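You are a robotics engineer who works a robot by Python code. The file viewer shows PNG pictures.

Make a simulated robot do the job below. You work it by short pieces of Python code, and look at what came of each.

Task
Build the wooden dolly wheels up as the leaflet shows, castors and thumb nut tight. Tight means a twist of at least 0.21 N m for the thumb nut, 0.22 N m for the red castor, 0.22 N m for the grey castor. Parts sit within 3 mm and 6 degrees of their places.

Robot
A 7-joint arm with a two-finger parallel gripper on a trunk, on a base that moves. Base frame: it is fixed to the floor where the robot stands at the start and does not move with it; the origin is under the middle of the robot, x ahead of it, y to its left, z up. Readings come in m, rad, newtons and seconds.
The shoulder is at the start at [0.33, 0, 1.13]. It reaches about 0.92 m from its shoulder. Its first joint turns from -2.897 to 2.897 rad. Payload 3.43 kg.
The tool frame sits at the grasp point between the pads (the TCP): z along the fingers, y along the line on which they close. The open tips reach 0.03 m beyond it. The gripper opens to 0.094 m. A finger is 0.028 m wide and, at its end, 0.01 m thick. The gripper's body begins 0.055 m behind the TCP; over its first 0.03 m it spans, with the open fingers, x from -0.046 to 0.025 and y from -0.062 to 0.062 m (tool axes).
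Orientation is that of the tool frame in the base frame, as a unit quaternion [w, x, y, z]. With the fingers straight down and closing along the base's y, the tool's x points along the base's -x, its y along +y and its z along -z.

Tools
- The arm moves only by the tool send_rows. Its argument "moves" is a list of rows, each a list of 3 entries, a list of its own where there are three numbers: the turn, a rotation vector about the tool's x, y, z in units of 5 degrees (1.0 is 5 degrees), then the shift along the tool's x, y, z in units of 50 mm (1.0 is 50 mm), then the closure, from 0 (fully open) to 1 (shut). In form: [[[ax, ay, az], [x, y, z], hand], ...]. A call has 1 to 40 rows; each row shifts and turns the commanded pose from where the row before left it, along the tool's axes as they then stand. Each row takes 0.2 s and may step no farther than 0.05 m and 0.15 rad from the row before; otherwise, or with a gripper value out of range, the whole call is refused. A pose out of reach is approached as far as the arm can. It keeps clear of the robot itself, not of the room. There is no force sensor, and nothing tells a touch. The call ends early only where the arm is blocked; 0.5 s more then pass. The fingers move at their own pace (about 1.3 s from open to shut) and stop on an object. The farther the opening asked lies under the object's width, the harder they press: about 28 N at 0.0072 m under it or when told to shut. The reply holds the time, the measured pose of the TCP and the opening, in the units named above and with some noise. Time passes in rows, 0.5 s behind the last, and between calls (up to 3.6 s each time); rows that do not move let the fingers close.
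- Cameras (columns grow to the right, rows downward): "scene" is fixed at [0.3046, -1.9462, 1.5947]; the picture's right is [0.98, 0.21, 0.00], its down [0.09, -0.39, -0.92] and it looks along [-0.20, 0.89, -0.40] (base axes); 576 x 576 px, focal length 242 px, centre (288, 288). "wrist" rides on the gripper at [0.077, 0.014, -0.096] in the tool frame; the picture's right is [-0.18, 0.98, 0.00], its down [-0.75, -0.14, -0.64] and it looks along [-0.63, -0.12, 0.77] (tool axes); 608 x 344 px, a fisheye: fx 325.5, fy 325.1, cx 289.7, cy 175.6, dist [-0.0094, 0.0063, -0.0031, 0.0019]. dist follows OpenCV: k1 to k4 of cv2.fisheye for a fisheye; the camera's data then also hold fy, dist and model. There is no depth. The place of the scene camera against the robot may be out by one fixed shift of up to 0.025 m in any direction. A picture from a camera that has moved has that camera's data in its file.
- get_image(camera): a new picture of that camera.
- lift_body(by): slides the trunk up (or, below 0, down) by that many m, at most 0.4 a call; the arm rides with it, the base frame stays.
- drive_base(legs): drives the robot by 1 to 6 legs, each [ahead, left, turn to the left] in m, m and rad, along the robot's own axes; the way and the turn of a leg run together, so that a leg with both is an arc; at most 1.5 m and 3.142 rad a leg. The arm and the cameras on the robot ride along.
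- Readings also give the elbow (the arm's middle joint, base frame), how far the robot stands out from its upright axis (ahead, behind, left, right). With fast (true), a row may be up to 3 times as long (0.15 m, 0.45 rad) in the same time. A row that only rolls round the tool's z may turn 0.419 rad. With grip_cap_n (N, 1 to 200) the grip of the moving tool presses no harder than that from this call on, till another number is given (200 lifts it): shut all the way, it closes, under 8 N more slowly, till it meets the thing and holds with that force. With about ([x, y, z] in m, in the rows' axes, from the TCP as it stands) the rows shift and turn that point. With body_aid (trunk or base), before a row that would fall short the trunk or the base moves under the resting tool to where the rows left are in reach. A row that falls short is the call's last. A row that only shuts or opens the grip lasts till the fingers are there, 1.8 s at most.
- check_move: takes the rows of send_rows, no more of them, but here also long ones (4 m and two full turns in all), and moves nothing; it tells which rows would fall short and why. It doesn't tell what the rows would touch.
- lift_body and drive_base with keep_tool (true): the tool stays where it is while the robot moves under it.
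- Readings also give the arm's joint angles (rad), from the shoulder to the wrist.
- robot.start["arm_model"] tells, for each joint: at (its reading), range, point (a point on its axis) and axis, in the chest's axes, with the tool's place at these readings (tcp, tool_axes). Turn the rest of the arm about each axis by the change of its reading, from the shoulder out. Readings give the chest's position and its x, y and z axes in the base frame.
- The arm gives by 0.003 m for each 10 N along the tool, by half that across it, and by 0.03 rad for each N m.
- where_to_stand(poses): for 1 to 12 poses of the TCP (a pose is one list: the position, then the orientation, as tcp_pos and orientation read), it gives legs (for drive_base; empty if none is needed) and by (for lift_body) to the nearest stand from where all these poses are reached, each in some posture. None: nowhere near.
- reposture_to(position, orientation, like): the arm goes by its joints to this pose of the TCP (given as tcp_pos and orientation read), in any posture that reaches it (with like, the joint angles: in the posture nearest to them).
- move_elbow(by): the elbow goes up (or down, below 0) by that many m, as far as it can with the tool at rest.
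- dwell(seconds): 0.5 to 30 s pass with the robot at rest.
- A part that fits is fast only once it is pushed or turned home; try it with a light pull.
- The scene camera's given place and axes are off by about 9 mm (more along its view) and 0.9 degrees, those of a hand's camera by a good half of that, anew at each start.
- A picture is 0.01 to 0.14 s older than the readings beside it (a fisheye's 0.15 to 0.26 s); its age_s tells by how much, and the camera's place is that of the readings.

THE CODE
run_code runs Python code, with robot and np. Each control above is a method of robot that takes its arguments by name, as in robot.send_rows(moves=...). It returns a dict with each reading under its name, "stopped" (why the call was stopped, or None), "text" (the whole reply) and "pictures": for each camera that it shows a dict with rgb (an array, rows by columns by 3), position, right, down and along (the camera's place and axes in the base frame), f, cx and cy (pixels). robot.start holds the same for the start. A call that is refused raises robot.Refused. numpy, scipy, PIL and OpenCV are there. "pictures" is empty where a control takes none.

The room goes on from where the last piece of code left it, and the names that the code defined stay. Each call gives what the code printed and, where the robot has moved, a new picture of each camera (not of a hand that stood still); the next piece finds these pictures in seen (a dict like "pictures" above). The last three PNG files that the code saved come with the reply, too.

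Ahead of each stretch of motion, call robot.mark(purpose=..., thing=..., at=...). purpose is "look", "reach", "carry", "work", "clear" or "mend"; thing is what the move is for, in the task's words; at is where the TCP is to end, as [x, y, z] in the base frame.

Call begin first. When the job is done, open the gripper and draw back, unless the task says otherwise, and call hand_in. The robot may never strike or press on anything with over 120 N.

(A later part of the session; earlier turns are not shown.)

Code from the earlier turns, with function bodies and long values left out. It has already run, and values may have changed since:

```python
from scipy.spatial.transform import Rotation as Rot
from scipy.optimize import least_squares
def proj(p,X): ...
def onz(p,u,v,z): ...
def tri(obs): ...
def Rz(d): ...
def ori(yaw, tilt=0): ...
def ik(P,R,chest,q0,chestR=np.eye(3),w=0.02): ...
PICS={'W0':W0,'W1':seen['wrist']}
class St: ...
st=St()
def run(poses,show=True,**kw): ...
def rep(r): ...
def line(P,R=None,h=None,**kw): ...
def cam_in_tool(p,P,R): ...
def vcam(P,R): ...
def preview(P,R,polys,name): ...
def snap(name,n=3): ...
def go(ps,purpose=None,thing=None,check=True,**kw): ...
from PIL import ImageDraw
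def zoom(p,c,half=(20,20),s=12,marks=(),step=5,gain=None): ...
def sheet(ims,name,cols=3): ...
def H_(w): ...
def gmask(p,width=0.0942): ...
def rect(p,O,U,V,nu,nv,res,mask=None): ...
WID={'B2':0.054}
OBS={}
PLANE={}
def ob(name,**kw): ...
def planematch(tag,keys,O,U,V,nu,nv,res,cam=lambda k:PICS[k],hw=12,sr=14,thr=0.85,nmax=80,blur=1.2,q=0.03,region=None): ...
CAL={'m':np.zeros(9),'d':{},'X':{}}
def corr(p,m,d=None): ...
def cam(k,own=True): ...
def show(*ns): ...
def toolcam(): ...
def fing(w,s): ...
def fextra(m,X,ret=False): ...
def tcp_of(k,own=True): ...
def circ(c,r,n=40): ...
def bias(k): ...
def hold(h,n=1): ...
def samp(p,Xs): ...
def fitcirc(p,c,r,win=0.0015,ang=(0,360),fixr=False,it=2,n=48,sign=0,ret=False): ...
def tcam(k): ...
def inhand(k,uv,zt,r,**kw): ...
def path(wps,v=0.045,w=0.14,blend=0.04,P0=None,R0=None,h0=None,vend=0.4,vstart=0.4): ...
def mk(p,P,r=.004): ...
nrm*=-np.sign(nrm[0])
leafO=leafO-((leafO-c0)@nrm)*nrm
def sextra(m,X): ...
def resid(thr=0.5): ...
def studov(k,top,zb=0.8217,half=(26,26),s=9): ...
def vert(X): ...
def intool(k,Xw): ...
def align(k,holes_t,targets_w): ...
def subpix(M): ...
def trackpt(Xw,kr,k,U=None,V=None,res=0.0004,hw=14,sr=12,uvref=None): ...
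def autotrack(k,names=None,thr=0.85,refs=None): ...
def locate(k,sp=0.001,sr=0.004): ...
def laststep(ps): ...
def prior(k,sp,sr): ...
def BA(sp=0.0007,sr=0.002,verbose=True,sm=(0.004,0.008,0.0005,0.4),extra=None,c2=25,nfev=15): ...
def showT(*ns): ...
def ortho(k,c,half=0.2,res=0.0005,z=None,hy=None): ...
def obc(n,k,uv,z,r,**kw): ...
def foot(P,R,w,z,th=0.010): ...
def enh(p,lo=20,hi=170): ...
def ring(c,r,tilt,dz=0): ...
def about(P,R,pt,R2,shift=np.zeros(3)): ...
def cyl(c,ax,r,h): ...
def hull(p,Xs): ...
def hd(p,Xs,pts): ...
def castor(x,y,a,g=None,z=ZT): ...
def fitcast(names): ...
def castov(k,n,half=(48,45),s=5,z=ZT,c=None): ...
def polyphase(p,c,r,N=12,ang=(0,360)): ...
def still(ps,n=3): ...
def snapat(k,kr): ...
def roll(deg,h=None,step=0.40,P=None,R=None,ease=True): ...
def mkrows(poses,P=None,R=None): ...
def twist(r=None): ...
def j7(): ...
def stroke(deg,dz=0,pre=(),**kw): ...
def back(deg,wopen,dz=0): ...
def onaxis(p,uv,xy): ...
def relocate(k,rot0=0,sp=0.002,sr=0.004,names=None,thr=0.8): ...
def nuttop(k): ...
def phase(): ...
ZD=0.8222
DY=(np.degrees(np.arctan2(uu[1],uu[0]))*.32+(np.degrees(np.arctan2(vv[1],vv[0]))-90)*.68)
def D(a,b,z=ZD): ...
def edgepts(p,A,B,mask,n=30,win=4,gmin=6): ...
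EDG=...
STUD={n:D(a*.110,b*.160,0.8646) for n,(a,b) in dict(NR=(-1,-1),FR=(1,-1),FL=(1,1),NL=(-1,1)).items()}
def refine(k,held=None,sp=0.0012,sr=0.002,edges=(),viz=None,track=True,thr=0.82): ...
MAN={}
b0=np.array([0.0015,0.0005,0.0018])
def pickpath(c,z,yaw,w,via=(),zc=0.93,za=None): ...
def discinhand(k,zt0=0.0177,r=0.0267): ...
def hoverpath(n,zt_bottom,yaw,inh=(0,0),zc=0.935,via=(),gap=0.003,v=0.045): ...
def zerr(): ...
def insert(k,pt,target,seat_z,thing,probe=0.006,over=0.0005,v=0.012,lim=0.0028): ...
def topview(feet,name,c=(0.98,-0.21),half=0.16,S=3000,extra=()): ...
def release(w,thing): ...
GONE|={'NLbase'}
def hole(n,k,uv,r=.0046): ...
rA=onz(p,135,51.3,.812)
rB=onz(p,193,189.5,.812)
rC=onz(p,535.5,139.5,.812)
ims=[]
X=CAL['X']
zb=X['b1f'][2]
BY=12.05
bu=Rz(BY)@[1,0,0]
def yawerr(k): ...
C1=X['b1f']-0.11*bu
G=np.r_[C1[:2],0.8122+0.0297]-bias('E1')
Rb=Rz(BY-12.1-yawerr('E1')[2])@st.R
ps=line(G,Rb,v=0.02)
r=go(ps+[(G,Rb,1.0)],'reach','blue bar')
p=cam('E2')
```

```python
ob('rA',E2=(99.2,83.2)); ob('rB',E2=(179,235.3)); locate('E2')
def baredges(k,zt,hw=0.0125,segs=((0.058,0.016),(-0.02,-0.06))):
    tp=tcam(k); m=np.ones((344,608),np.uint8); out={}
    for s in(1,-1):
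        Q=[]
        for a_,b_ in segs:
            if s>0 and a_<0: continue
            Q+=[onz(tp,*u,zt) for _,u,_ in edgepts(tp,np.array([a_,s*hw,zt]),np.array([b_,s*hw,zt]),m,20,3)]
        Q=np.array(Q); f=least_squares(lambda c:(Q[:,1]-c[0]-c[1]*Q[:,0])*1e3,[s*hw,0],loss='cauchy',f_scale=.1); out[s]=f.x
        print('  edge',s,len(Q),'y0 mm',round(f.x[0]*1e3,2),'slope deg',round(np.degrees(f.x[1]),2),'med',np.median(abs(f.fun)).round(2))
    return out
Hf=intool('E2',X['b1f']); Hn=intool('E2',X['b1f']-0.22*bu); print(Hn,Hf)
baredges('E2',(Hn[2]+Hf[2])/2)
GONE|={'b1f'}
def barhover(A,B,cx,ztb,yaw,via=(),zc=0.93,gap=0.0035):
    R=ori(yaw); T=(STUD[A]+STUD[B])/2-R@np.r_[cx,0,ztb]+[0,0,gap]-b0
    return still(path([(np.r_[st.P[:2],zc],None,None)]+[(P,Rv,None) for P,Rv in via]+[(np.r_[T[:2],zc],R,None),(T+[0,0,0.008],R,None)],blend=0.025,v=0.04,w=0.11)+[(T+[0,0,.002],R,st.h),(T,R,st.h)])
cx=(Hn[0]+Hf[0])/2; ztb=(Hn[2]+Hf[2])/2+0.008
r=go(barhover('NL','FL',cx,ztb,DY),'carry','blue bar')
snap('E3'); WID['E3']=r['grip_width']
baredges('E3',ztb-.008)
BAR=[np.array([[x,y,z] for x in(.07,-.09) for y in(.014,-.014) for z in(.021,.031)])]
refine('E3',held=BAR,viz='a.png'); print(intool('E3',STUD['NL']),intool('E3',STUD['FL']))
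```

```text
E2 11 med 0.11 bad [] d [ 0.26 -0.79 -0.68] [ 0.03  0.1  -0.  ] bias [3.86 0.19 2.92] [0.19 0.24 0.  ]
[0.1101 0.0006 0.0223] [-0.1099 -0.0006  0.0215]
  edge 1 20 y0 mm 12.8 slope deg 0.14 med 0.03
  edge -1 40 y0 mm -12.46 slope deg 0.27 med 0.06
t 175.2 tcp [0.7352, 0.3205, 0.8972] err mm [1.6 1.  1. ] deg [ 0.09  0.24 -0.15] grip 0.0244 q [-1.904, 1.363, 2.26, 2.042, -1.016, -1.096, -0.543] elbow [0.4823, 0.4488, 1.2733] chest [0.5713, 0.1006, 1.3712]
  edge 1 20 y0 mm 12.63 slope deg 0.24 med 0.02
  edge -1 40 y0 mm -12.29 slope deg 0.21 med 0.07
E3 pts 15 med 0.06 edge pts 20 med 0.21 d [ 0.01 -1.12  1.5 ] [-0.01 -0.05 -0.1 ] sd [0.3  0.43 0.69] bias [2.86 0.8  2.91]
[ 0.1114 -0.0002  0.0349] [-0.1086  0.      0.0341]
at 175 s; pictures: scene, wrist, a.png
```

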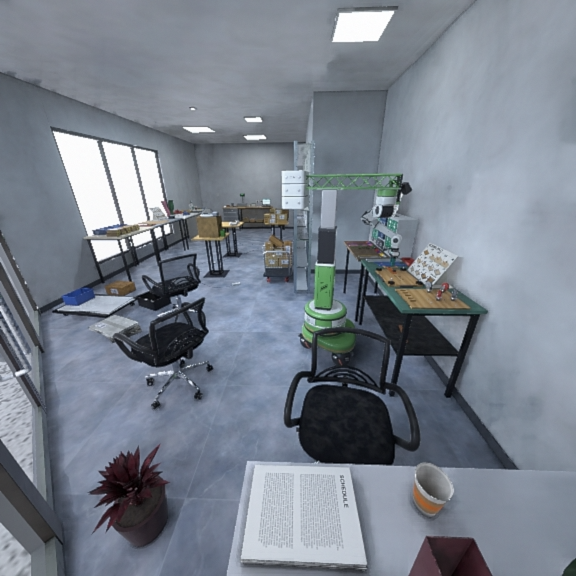

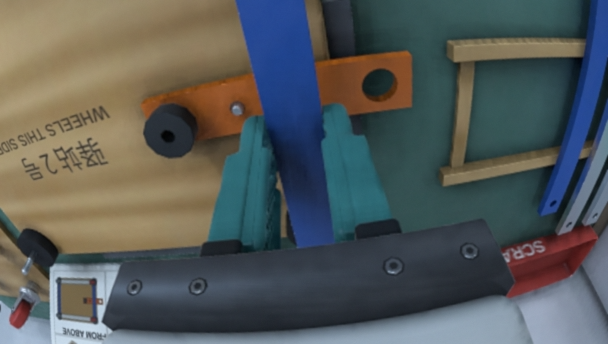

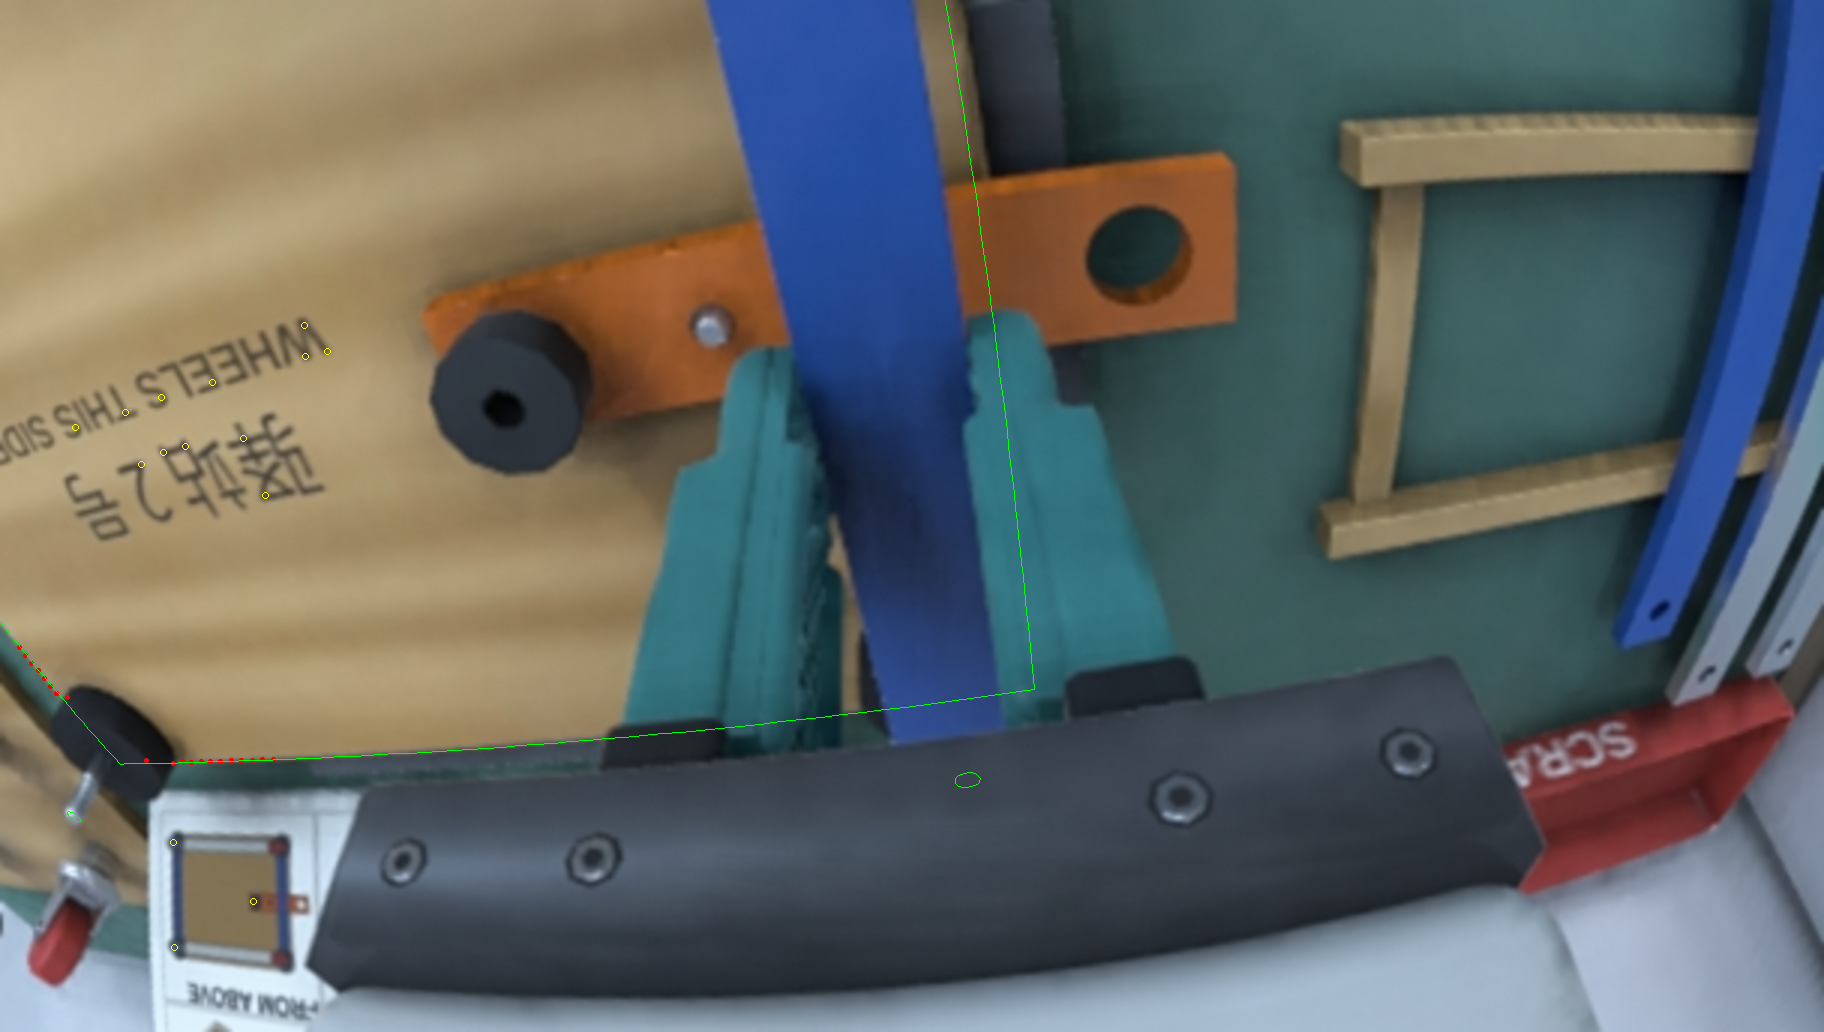

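```python
p=cam('E3')
sheet([zoom(p,proj(p,X[n])[0],(12,12),11,[proj(p,X[n])[0]]) for n in('Ptop','tbB','rA','rB','b2f','s1f','FRtop')]+[zoom(p,(322,25),(16,24),6,[proj(p,np.linspace(*EDG['L'],50)[8:20])])],'a.png',4)
```

```text
at 175 s; pictures: a.png
```

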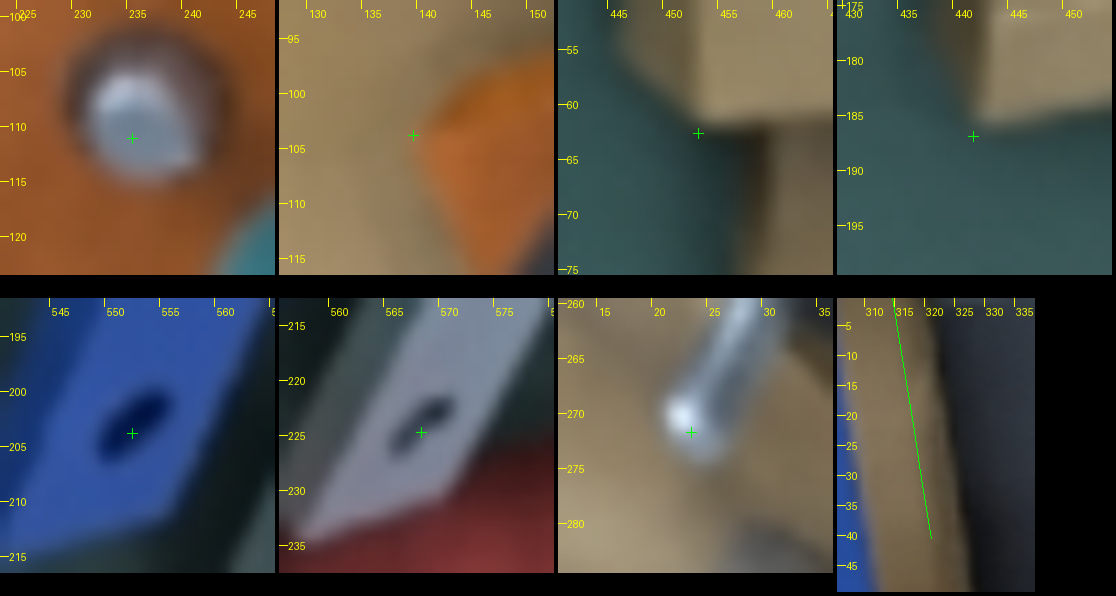

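```python
def man(k,**kw): MAN.setdefault(k,{}).update({n:(CAL['X'][n],np.array(v,float)) for n,v in kw.items()})
man('E3',Ptop=(236.0,111.3),tbB=(139.8,104),rA=(453.2,62),rB=(442.4,186.3),b2f=(552.9,203.2),s1f=(568.3,224.1))
refine('E3',held=BAR); print(intool('E3',STUD['NL']),intool('E3',STUD['FL']))
def insertbar(k,holes,studs,seat_z,thing,probe=0.006,over=0.0003,lim=0.0025):
    Pn,Rn,dy=align(k,holes,[STUD[s] for s in studs]); print('shift',((Pn-st.P)*1e3).round(2),'yaw',round(dy,2)); e0=(zerr()+bias(k)[2])/2; zt=Pn[2]; g=st.P[2]-zt
    zs=[zt+g*0.6,zt+g*0.15,zt-probe*0.4,zt-probe]
    r=go(still([(np.r_[Pn[:2],z],Rn,st.h) for z in zs]),'carry',thing,check=False)
    st.bar=(np.r_[Pn[:2],zt-(0.8646-seat_z)-over],e0); print('load mm',round((zerr()-e0)*1e3,1))
def holes_from(ed,cx,L,ztb):
    y0=(ed[1][0]+ed[-1][0])/2; sl=(ed[1][1]+2*ed[-1][1])/3
    return [np.array([cx+s*L/2,y0+sl*(cx+s*L/2),ztb]) for s in(1,-1)]
ed=baredges('E3',ztb-.008); H2=holes_from(ed,cx,.22,ztb); print(H2)
insertbar('E3',H2,('NL','FL'),ZD+.014,'blue bar')
snap('E4'); WID['E4']=0.0244; baredges('E4',ztb-.008)
```

```text
E3 pts 21 med 0.08 edge pts 27 med 0.23 d [ 0.12 -1.46  1.42] [ 0.06 -0.13 -0.12] sd [0.15 0.15 0.18] bias [2.98 0.46 2.82]
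[0.1115 0.0001 0.0347] [-0.1085  0.0004  0.0342]
  edge 1 20 y0 mm 12.63 slope deg 0.24 med 0.02
  edge -1 40 y0 mm -12.29 slope deg 0.21 med 0.07
[array([0.1101, 0.0006, 0.0299]), array([-0.1099, -0.0003,  0.0299])]
shift [-1.37 -0.2  -4.53] yaw 0.3
t 176.7 tcp [0.7339, 0.3212, 0.8884] err mm [1.6 1.9 2.7] deg [ 0.09  0.24 -0.46] grip 0.0244 q [-1.906, 1.346, 2.276, 2.023, -1.0, -1.084, -0.538] elbow [0.4835, 0.4445, 1.2656] chest [0.5713, 0.1006, 1.3712]
load mm 0.8
  edge 1 20 y0 mm 12.68 slope deg 0.16 med 0.03
  edge -1 40 y0 mm -12.32 slope deg 0.21 med 0.07
at 177 s; pictures: scene, wrist
```

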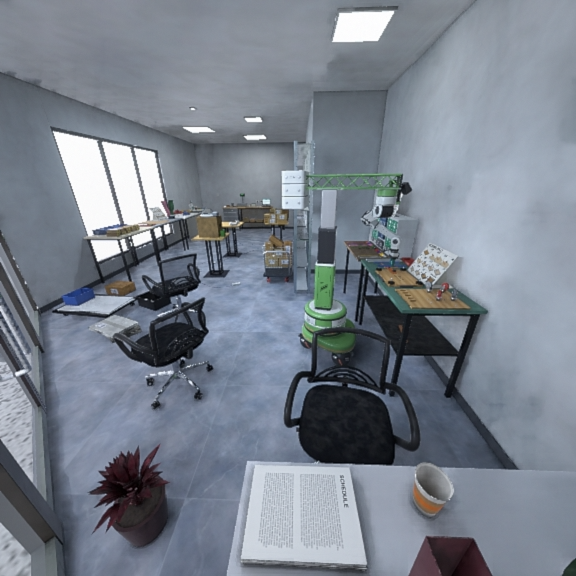

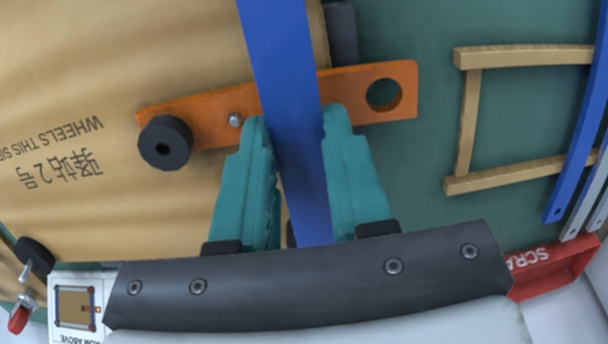

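```python
r=go(still(line(st.bar[0],v=0.009)),'carry','blue bar',check=False); print('load',zerr()-st.bar[1])
snap('E5'); WID['E5']=0.0244; baredges('E5',ztb-.008)
```

```text
t 178.4 tcp [0.7334, 0.3193, 0.8642] err mm [1.1 0.  1.2] deg [ 0.09  0.24 -0.46] grip 0.0244 q [-1.897, 1.306, 2.302, 1.967, -0.97, -1.059, -0.525] elbow [0.4846, 0.4419, 1.2491] chest [0.5713, 0.1006, 1.3712]
load -0.0006932952449423269
  edge 1 20 y0 mm 12.75 slope deg 0.14 med 0.05
  edge -1 40 y0 mm -12.41 slope deg 0.2 med 0.06
at 178 s; pictures: scene, wrist
```

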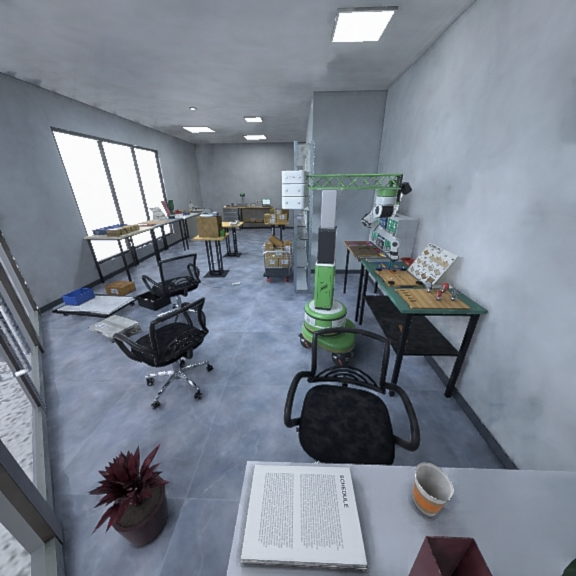

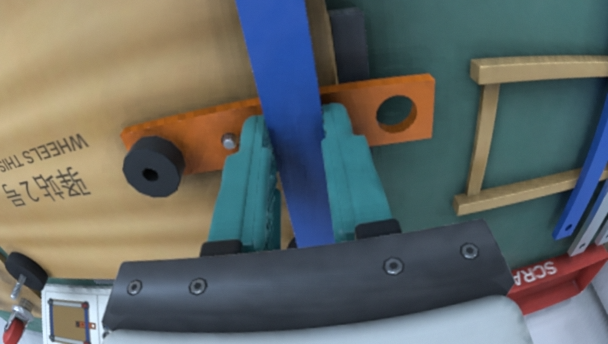

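```python
release(0.042,'blue bar')
def pickbar(Cw,bb,w=0.042,via=(),yawadd=0.15):
    R=ori(BY+yawadd); G=np.r_[Cw[:2],0.8122+0.0297]-bb; h=H_(w)
    ps=path([(np.r_[st.P[:2],0.92],None,h)]+[(P,Rv,h) for P,Rv in via]+[(np.r_[G[:2],0.905],R,h),(G+[0,0,0.012],R,h)],blend=0.03,vend=0.5)+[(G+[0,0,0.004],R,h),(G,R,h),(G,R,1.0)]
    return ps
r=go(pickbar(X['b2f']-0.11*bu,np.array([0.0032,0.0003,0.0025])),'reach','blue bar')
snap('E6'); WID['E6']=r['grip_width']; CAL['d']['E6']=np.zeros(6)
print(autotrack('E6',['leaf','FLtop','rA','rB','rC','s1f','s2f'],thr=.8)); locate('E6')
p=cam('E6'); sheet([zoom(p,np.clip(proj(p,X[n])[0],12,[595,331]),(12,12),11,[proj(p,X[n])[0]]) for n in('rA','rB','rC','FLtop')],'a.png',4)
```

```text
t 182.8 tcp [0.73, 0.5724, 0.8421] err mm [2.7 1.8 2.7] deg [ 0.02 -0.23 -0.27] grip 0.0244 q [-1.869, 1.288, 2.161, 1.157, -1.52, -0.923, 0.403] elbow [0.4963, 0.4464, 1.2449] chest [0.5708, 0.1008, 1.3701]
['leaf3', 'leaf6', 'leaf9', 'leaf52', 'leaf59', 'leaf61', 'rA']
E6 7 med 0.15 bad [] d [ 0.51 -0.53  0.57] [-0.06  0.2   0.07] bias [3.21 1.03 3.13] [-0.04  0.07 -0.32]
at 183 s; pictures: scene, wrist, a.png
```

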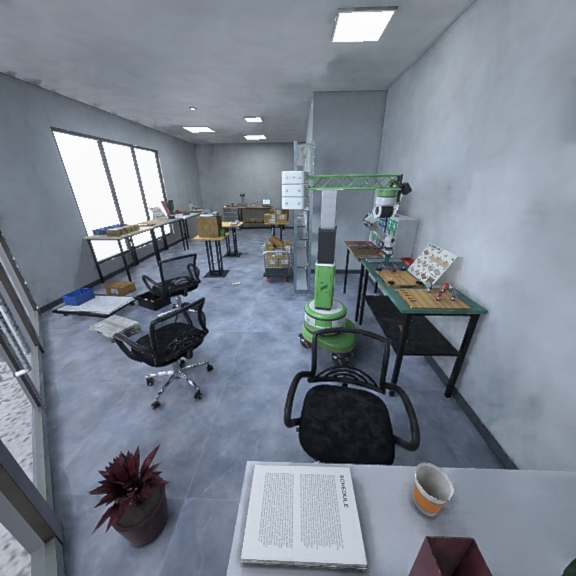

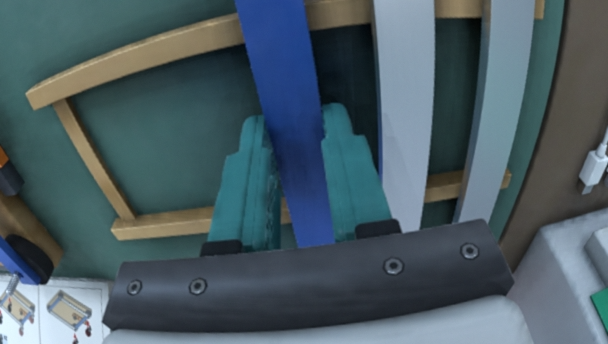

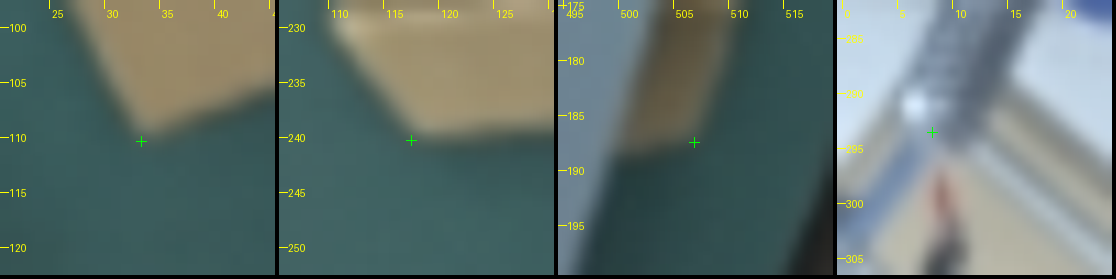

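```python
ob('rB',E6=(117.8,240.4)); ob('rC',E6=(507,187.4)); locate('E6')
Hf=intool('E6',X['b2f']); Hn=intool('E6',X['b2f']-0.22*bu); print(Hn,Hf); GONE|={'b2f'}
cx=(Hn[0]+Hf[0])/2; ztb=(Hn[2]+Hf[2])/2+0.008; b0=np.array([0.0022,0.0005,0.0018])
r=go(barhover('NR','FR',cx,ztb,DY+0.35),'carry','blue bar')
snap('E7'); WID['E7']=r['grip_width']
ed=baredges('E7',ztb-.008)
del EDG['N']; EDG['N']=(D(-.13,-.18),D(-.13,.18))
refine('E7',held=BAR,viz='a.png'); print(intool('E7',STUD['NR']),intool('E7',STUD['FR']),holes_from(ed,cx,.22,ztb))
```

```text
E6 9 med 0.13 bad [] d [ 0.52 -0.7   0.53] [-0.03  0.16  0.08] bias [3.22 0.86 3.1 ] [-0.01  0.04 -0.3 ]
[ 0.1101 -0.0008  0.0221] [-0.1099 -0.0003  0.022 ]
t 187.7 tcp [0.7958, 0.006, 0.8984] err mm [1.5 0.6 2. ] deg [ 0.24 -0.09 -0.04] grip 0.0244 q [-1.175, 0.817, 2.084, 2.175, -0.688, -1.665, -1.363] elbow [0.7014, 0.3271, 1.0994] chest [0.5728, 0.1021, 1.3689]
  edge 1 20 y0 mm 12.6 slope deg 0.06 med 0.02
  edge -1 40 y0 mm -12.36 slope deg 0.11 med 0.08
E7 pts 20 med 0.09 edge pts 20 med 0.48 d [-0.96 -0.45  0.21] [0.03 0.01 0.04] sd [0.22 0.3  0.55] bias [3.18 0.13 1.98]
[0.1111 0.0014 0.0334] [-0.1089 -0.0004  0.0341] [array([0.1101, 0.0003, 0.0301]), array([-0.1099, -0.0001,  0.0301])]
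at 188 s; pictures: scene, wrist, a.png
```

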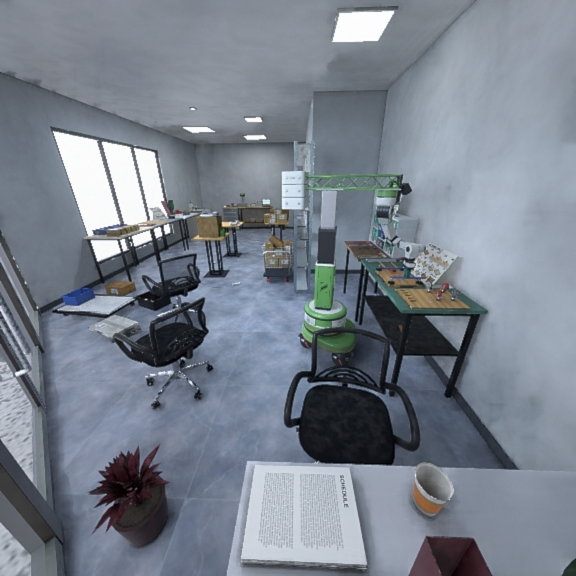

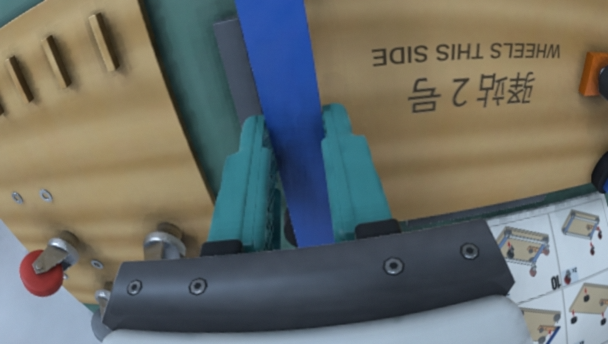

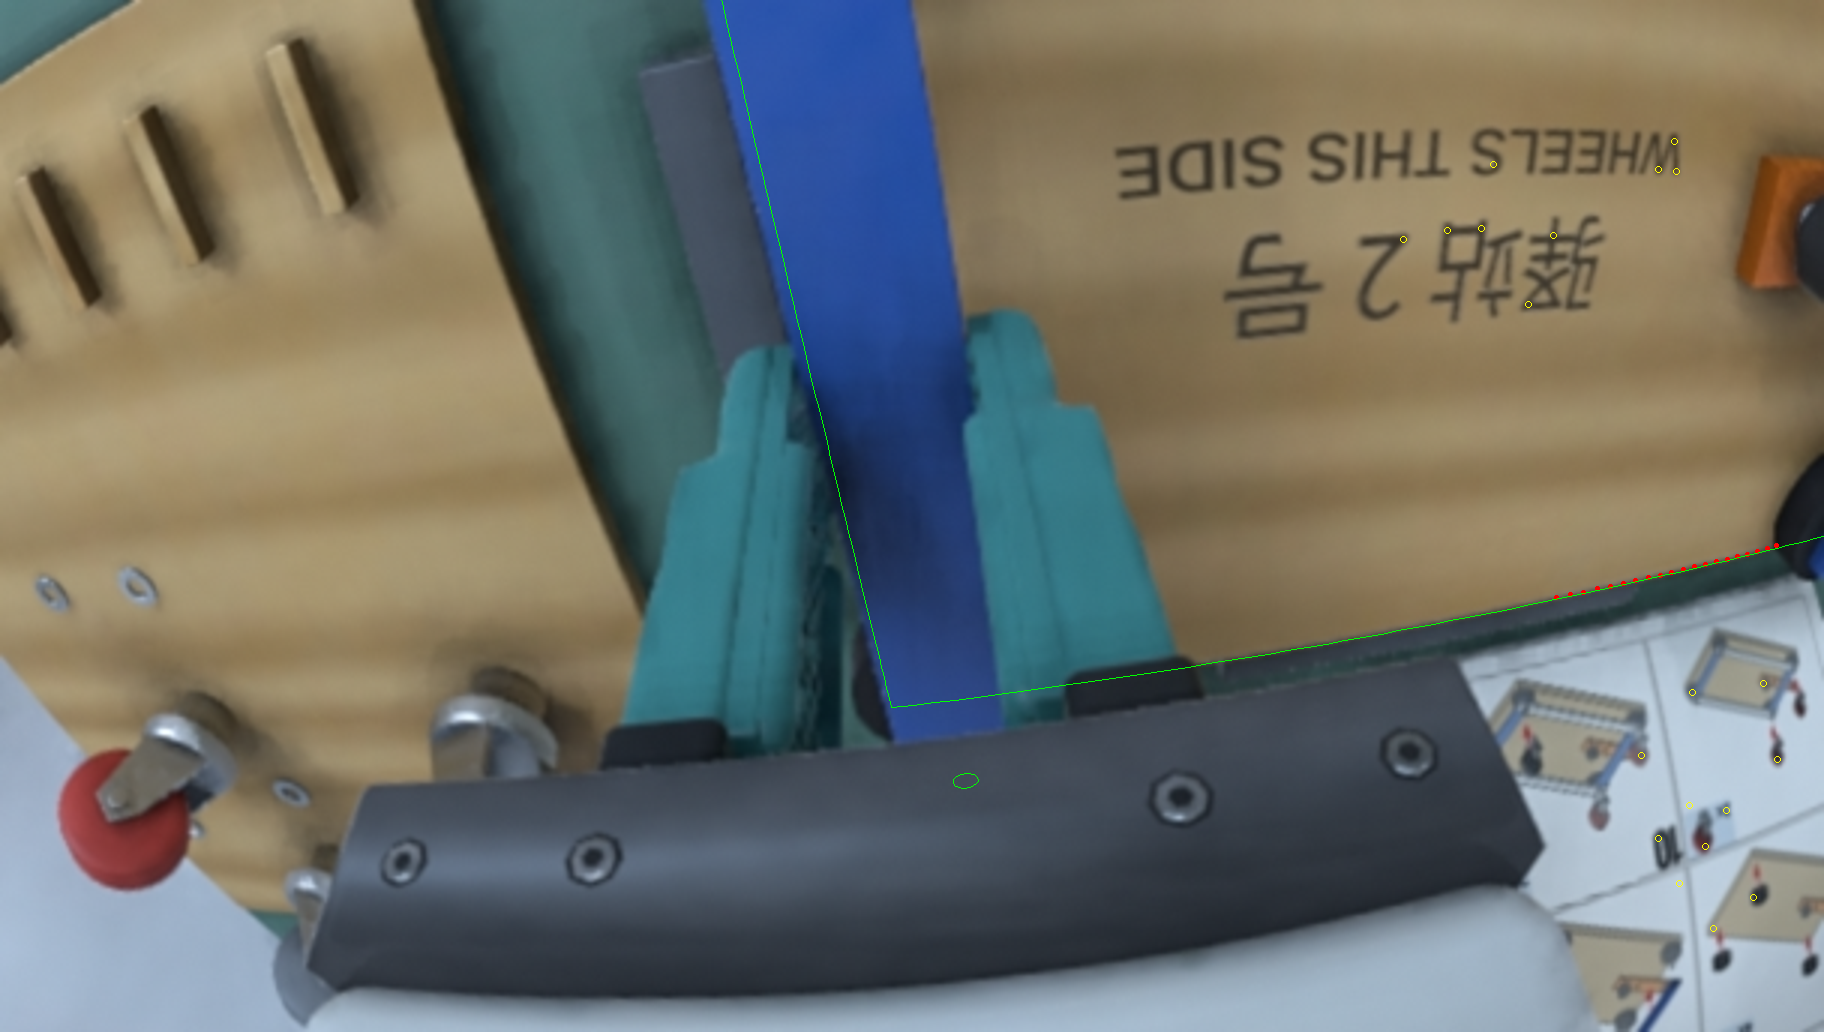

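```python
p=cam('E7')
for n in('w2','w3','w4'):
    o=fitcirc(p,X[n],.008,win=.003,fixr=True); man('E7',**{n:proj(p,o[0])[0]}); print(n,(o[0]-X[n])*1e3)
refine('E7',held=BAR); H2=holes_from(ed,cx,.22,ztb); print(intool('E7',STUD['NR']),intool('E7',STUD['FR']))
insertbar('E7',H2,('NR','FR'),ZD+.014,'blue bar')
snap('E8'); WID['E8']=0.0244; ed2=baredges('E8',ztb-.008)
def tilted(e1,e2): return abs(np.degrees(e1[-1][1]-e2[-1][1]))
if tilted(ed,ed2)<0.25 and zerr()-st.bar[1]<0.002:
    r=go(line(st.bar[0],v=0.009),'carry','blue bar',check=False); print('load',zerr()-st.bar[1])
    snap('E9'); baredges('E9',ztb-.008)
```

```text
w2 [-0.1012  1.0206  0.    ]
w3 [-0.577   1.6684  0.    ]
w4 [ 1.3756 -0.7607  0.    ]
E7 pts 23 med 0.12 edge pts 20 med 0.48 d [-1.04 -0.6   0.49] [0.01 0.04 0.03] sd [0.17 0.27 0.25] bias [ 3.1  -0.02  2.26]
[0.111  0.0016 0.0337] [-0.109  -0.0003  0.0343]
shift [-0.95  0.35 -3.96] yaw -0.38
t 189.2 tcp [0.7933, 0.0067, 0.8881] err mm [-0.   0.9  1.7] deg [ 0.01 -0.11 -0.24] grip 0.0244 q [-1.18, 0.817, 2.108, 2.157, -0.675, -1.639, -1.353] elbow [0.7011, 0.3274, 1.1011] chest [0.5728, 0.1021, 1.3689]
load mm -0.5
  edge 1 20 y0 mm 12.63 slope deg 0.03 med 0.02
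  edge -1 40 y0 mm -12.12 slope deg -0.16 med 0.06
at 189 s; pictures: scene, wrist
```

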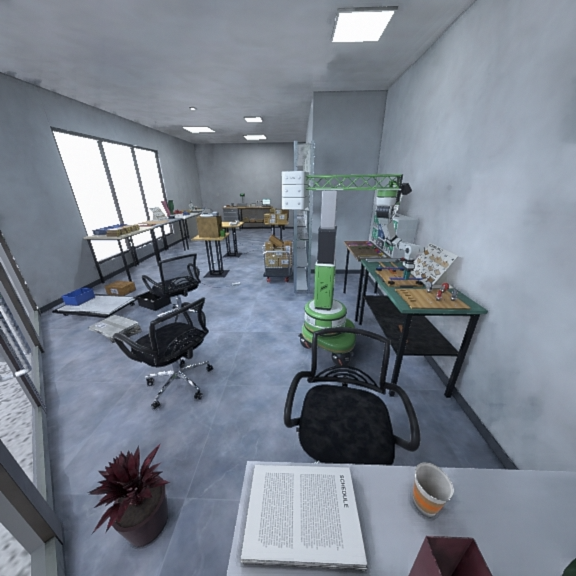

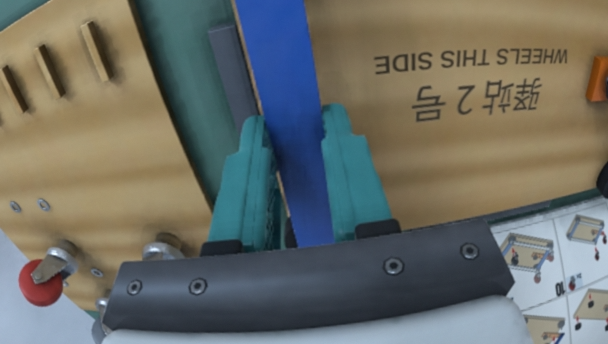

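```python
def blueedges(k,rows=(3,20,40,60,80,100,200,220,238)):
    a=PICS[k]['rgb'].astype(float); out=[]
    for v in rows:
        b=(a[v-1:v+2,:,2]-a[v-1:v+2,:,1]).mean(0); c=int(272+v*0.18); lv=np.median(b[c-6:c+6]); 
        def cross(s):
            u=c
            while b[u]>lv*0.55: u+=s
            return u-s*(lv*0.55-b[u])/(b[u-s]-b[u])
        out.append((cross(-1),cross(1)))
    return np.array(out).T.round(1)
for k in('E3','E4','E5','E7','E8'): print(k); print(blueedges(k))
```

```text
E3
[[236.2 240.3 245.  250.1 255.  260.  285.6 289.7 294.6]
 [303.9 306.6 310.1 313.3 316.2 319.1 328.9 331.4 333.7]]
E4
[[236.1 240.2 244.9 250.  254.9 259.9 285.7 289.9 294.6]
 [304.  306.7 310.1 313.2 316.3 319.1 328.9 331.5 333.7]]
E5
[[235.9 240.  244.7 249.9 254.9 260.  285.6 290.5 294.8]
 [304.3 307.1 310.4 313.4 316.6 319.7 328.8 331.5 333.7]]
E7
[[235.  238.9 243.7 248.8 254.2 259.3 285.8 290.2 295.1]
 [303.2 306.1 309.7 312.8 315.9 318.6 329.1 331.6 333.8]]
E8
[[235.5 239.7 244.6 249.6 255.  260.1 286.3 290.3 295.1]
 [303.3 306.1 309.7 312.9 316.  318.8 329.  331.6 333.8]]
at 189 s; pictures: none, as the robot has not moved
```

```python
r=go(still(line(st.bar[0],v=0.009),2),'carry','blue bar',check=False); print('load',zerr()-st.bar[1])
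snap('E9'); WID['E9']=0.0244; print(blueedges('E9'))
```

```text
t 190.7 tcp [0.7927, 0.0071, 0.8651] err mm [-0.6  1.3  1.4] deg [ 0.02 -0.23 -0.24] grip 0.0244 q [-1.187, 0.806, 2.145, 2.101, -0.648, -1.581, -1.335] elbow [0.6971, 0.3221, 1.0974] chest [0.5728, 0.1021, 1.3689]
load -0.0007577708834317076
[[235.2 239.4 244.4 249.4 254.5 259.8 286.2 291.2 295. ]
 [303.6 306.4 310.1 313.2 316.3 319.1 329.  331.6 333.7]]
at 191 s; pictures: scene, wrist
```

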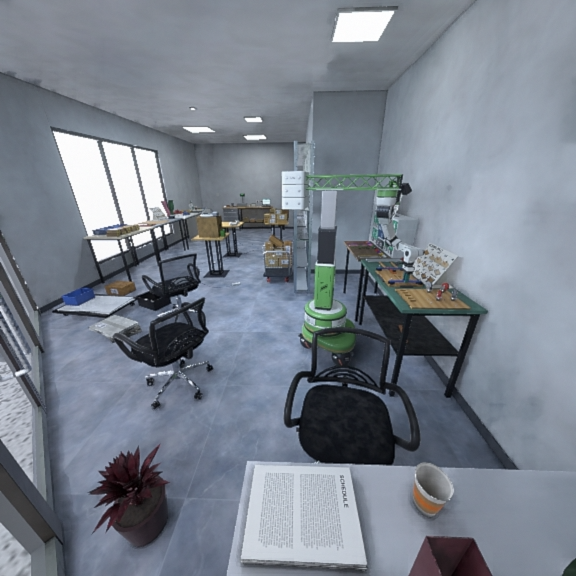

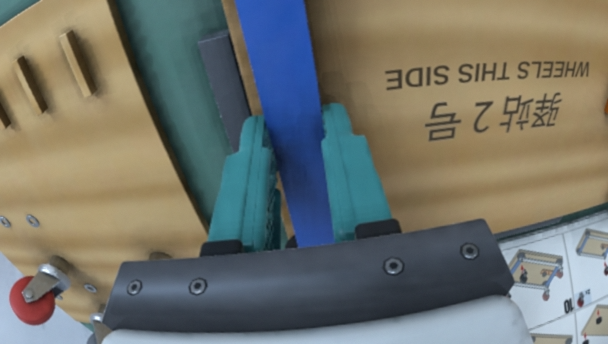

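```python
print('cabinet corner',tri([(cam('B1'),506,183),(cam('E1'),560,183),(cam('B2'),569,168)]))
print('bin',onz(cam('D5'),578,221,0.83),onz(cam('E3'),592,227,0.83))
C1=X['s1f']-0.16*bu; C2=X['s2f']-0.16*bu; print(C1,C2)
q=np.array(st.last['joint angles']); MF=(STUD['FR']+STUD['FL'])/2; MN=(STUD['NR']+STUD['NL'])/2
for cz in(1.37,1.41):
    for nm,P,yw in[('F',MF,DY+90),('N',MN,DY+90),('N',MN,DY-90)]:
        for z in(0.93,0.90,0.872):
            qq,e_=ik(np.r_[P[:2],z],ori(yw),[0.572,0.1,cz],np.array([-1.9,1.3,2.3,2.1,-.9,-1.1,-2 if yw>0 else 1])); print(cz,nm,round(yw),z,qq.round(2),round(e_,3))
    print(ik(np.r_[C2[:2],.842],ori(12),[0.572,0.1,cz],np.array([-1.87,1.29,2.16,1.15,-1.5,-.9,.4])))
ps=path([(np.r_[st.P[:2],0.93],None,None),(np.r_[MN[:2],0.93],ori(DY+90),None),(np.r_[MN[:2],0.872],None,None)])
print(robot.check_move(moves=mkrows(ps))['text'])
```

```text
cabinet corner (array([0.8168, 0.7895, 0.8037]), [array([0.3, 0.4]), array([-0.8,  1.4]), array([ 0.2, -1.7])])
bin [0.8836 0.6948 0.83  ] [0.8762 0.7006 0.83  ]
[0.7196 0.6213 0.8204] [0.7087 0.672  0.8205]
1.37 F 101 0.93 [-1.43  1.13  1.97  2.02 -1.   -1.44 -2.48] 0.0
1.37 F 101 0.9 [-1.45  1.07  2.    1.96 -0.94 -1.41 -2.44] 0.0
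1.37 F 101 0.872 [-1.46  1.02  2.03  1.9  -0.89 -1.38 -2.4 ] 0.0
1.37 N 101 0.93 [-2.07  1.11  2.48  2.54 -0.58 -1.54 -2.48] 0.0
1.37 N 101 0.9 [-2.08  1.08  2.54  2.46 -0.53 -1.47 -2.46] 0.0
1.37 N 101 0.872 [-2.06  1.06  2.57  2.37 -0.51 -1.42 -2.45] 0.035
1.37 N -79 0.93 [-2.01  1.13  2.49  2.54 -0.59 -1.51  0.6 ] 0.0
1.37 N -79 0.9 [-2.02  1.1   2.54  2.46 -0.53 -1.45  0.63] 0.0
1.37 N -79 0.872 [-2.06  1.06  2.57  2.37 -0.51 -1.42  0.69] 0.035
(array([-1.7409,  1.1908,  2.0085,  0.6269, -1.6903, -1.0108,  0.8534]), np.float64(0.0005528550395982155))
1.41 F 101 0.93 [-1.45  1.05  2.01  1.94 -0.92 -1.4  -2.43] 0.0
1.41 F 101 0.9 [-1.47  1.    2.04  1.87 -0.87 -1.37 -2.39] 0.0
1.41 F 101 0.872 [-1.47  0.95  2.06  1.8  -0.83 -1.33 -2.35] 0.0
1.41 N 101 0.93 [-2.08  1.08  2.56  2.43 -0.51 -1.45 -2.45] 0.0
1.41 N 101 0.9 [-2.06  1.05  2.57  2.33 -0.52 -1.4  -2.43] 0.072
1.41 N 101 0.872 [-2.06  1.01  2.57  2.24 -0.53 -1.37 -2.38] 0.154
1.41 N -79 0.93 [-2.02  1.1   2.56  2.43 -0.52 -1.43  0.63] 0.0
1.41 N -79 0.9 [-2.06  1.05  2.57  2.33 -0.52 -1.4   0.71] 0.072
1.41 N -79 0.872 [-2.06  1.01  2.57  2.24 -0.53 -1.37  0.76] 0.154
(array([-1.6415,  1.0888,  1.9661,  0.3907, -1.7388, -0.978 ,  0.9942]), np.float64(0.0011940277912277624))
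would fall short: row 15 (row 15: joint 3 at its end (1 is at the shoulder); short by 0.008 m and 0.0 rad; another posture of the arm reaches the last pose; with body_aid the robot looks for a place from which the rows are in reach)
at 191 s; pictures: scene, wrist
```

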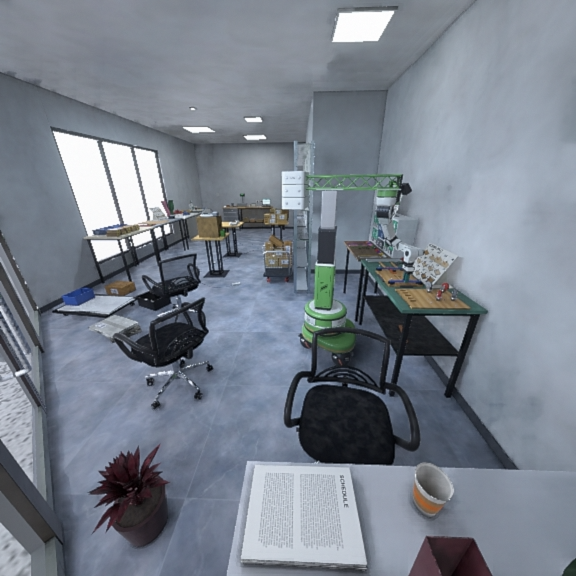

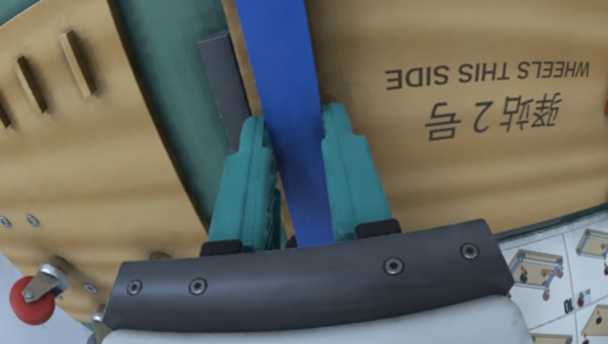

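```python
release(0.042,'blue bar')
r=go(pickbar(C1,np.array([0.0032,0.0007,0.003]),yawadd=0.25),'reach','long silver bar')
snap('F1'); WID['F1']=r['grip_width']; CAL['d']['F1']=np.zeros(6)
print(autotrack('F1',['leaf','FLtop','rA','rB','rC','s2f'],thr=.8))
p=cam('F1'); sheet([zoom(p,np.clip(proj(p,X[n])[0],12,[595,331]),(12,12),11,[proj(p,X[n])[0]]) for n in('rA','rB','rC','FLtop')],'a.png',4)
```

```text
t 196.9 tcp [0.7172, 0.6224, 0.8416] err mm [0.8 1.8 2.7] deg [ 0.11  0.01 -0.01] grip 0.0247 q [-1.817, 1.271, 2.154, 0.932, -1.665, -0.929, 0.609] elbow [0.5195, 0.445, 1.2441] chest [0.5708, 0.1016, 1.3705]
['leaf3', 'leaf4', 'leaf6']
at 197 s; pictures: scene, wrist, a.png
```

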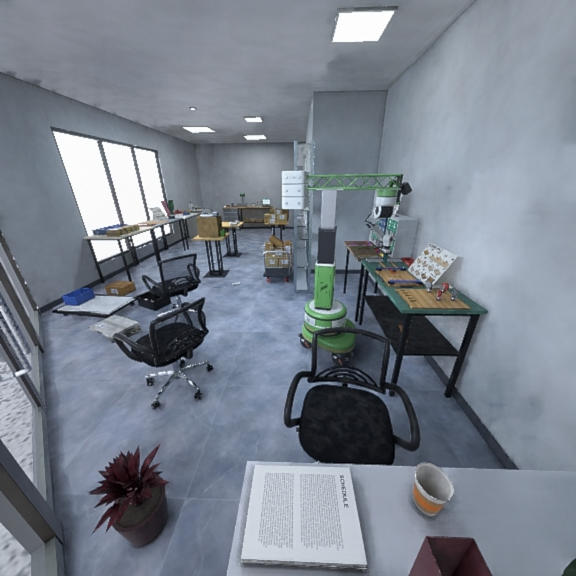

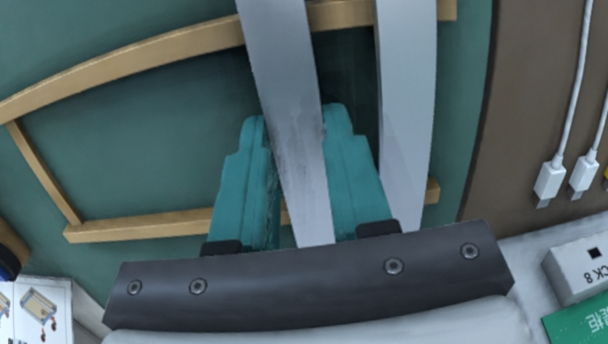

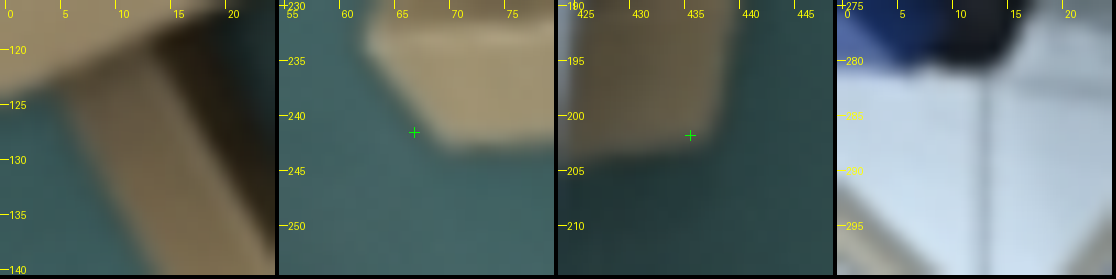

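```python
RAIL=[(X['rB'],X['rC']),(X['rA'],X['rA']+X['rC']-X['rB'])]
man('F1',rB=(69.5,243.3),rC=(437.3,202.5))
EDG0=dict(EDG); EDG.clear()
refine('F1',held=BAR,edges=RAIL); EDG.update(EDG0)
Hf=intool('F1',X['s1f']); Hn=intool('F1',X['s1f']-0.32*bu); print(Hn,Hf); baredges('F1',.022)
cx=(Hn[0]+Hf[0])/2; ztb=(Hn[2]+Hf[2])/2+0.008; GONE|={'s1f'}
ps=barhover('FR','FL',cx,ztb,DY+90.2,via=[([0.735,0.46,0.93],ori(25)),([0.80,0.27,0.93],ori(88))])
# clearance of the bar's ends from the leaflet plane
print(min(((P+R@[s*.175,0,.03]-leafO)@nrm) for P,R,_ in ps for s in(1,-1) if -0.03<(P+R@[s*.175,0,.03])[1]<0.47),len(ps))
r=go(ps,'carry','long silver bar')
snap('F2'); WID['F2']=r['grip_width']
ed=baredges('F2',ztb-.008)
refine('F2',held=BAR,viz='a.png'); print(intool('F2',STUD['FR']),intool('F2',STUD['FL']),holes_from(ed,cx,.32,ztb))
```

```text
F1 pts 5 med 0.12 edge pts 29 med 0.12 d [-1.03 -1.61  0.23] [ 0.09  0.06 -0.14] sd [0.13 0.33 0.32] bias [2.75 1.22 2.99]
[0.1597 0.0003 0.0215] [-0.1603 -0.0016  0.0215]
  edge 1 20 y0 mm 12.93 slope deg -0.06 med 0.04
  edge -1 40 y0 mm -12.46 slope deg 0.23 med 0.04
0.0857324238932159 26
t 202.2 tcp [0.8721, 0.1837, 0.8982] err mm [0.6 0.5 2.4] deg [-0.15 -0.18 -0.38] grip 0.0247 q [-1.473, 1.044, 1.997, 1.963, -0.92, -1.431, -2.416] elbow [0.6368, 0.4088, 1.1702] chest [0.571, 0.1015, 1.3703]
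  edge 1 20 y0 mm 12.25 slope deg 0.69 med 0.05
  edge -1 40 y0 mm -12.39 slope deg 0.19 med 0.03
F2 pts 10 med 0.05 edge pts 35 med 0.08 d [-0.5   0.15  0.83] [ 0.1   0.1  -0.13] sd [0.22 0.25 0.16] bias [1.13 0.8  2.38]
[ 0.1601 -0.0016  0.034 ] [-0.1599 -0.0004  0.0331] [array([0.1597, 0.0009, 0.0295]), array([-0.1603, -0.0011,  0.0295])]
at 202 s; pictures: scene, wrist, a.png
```

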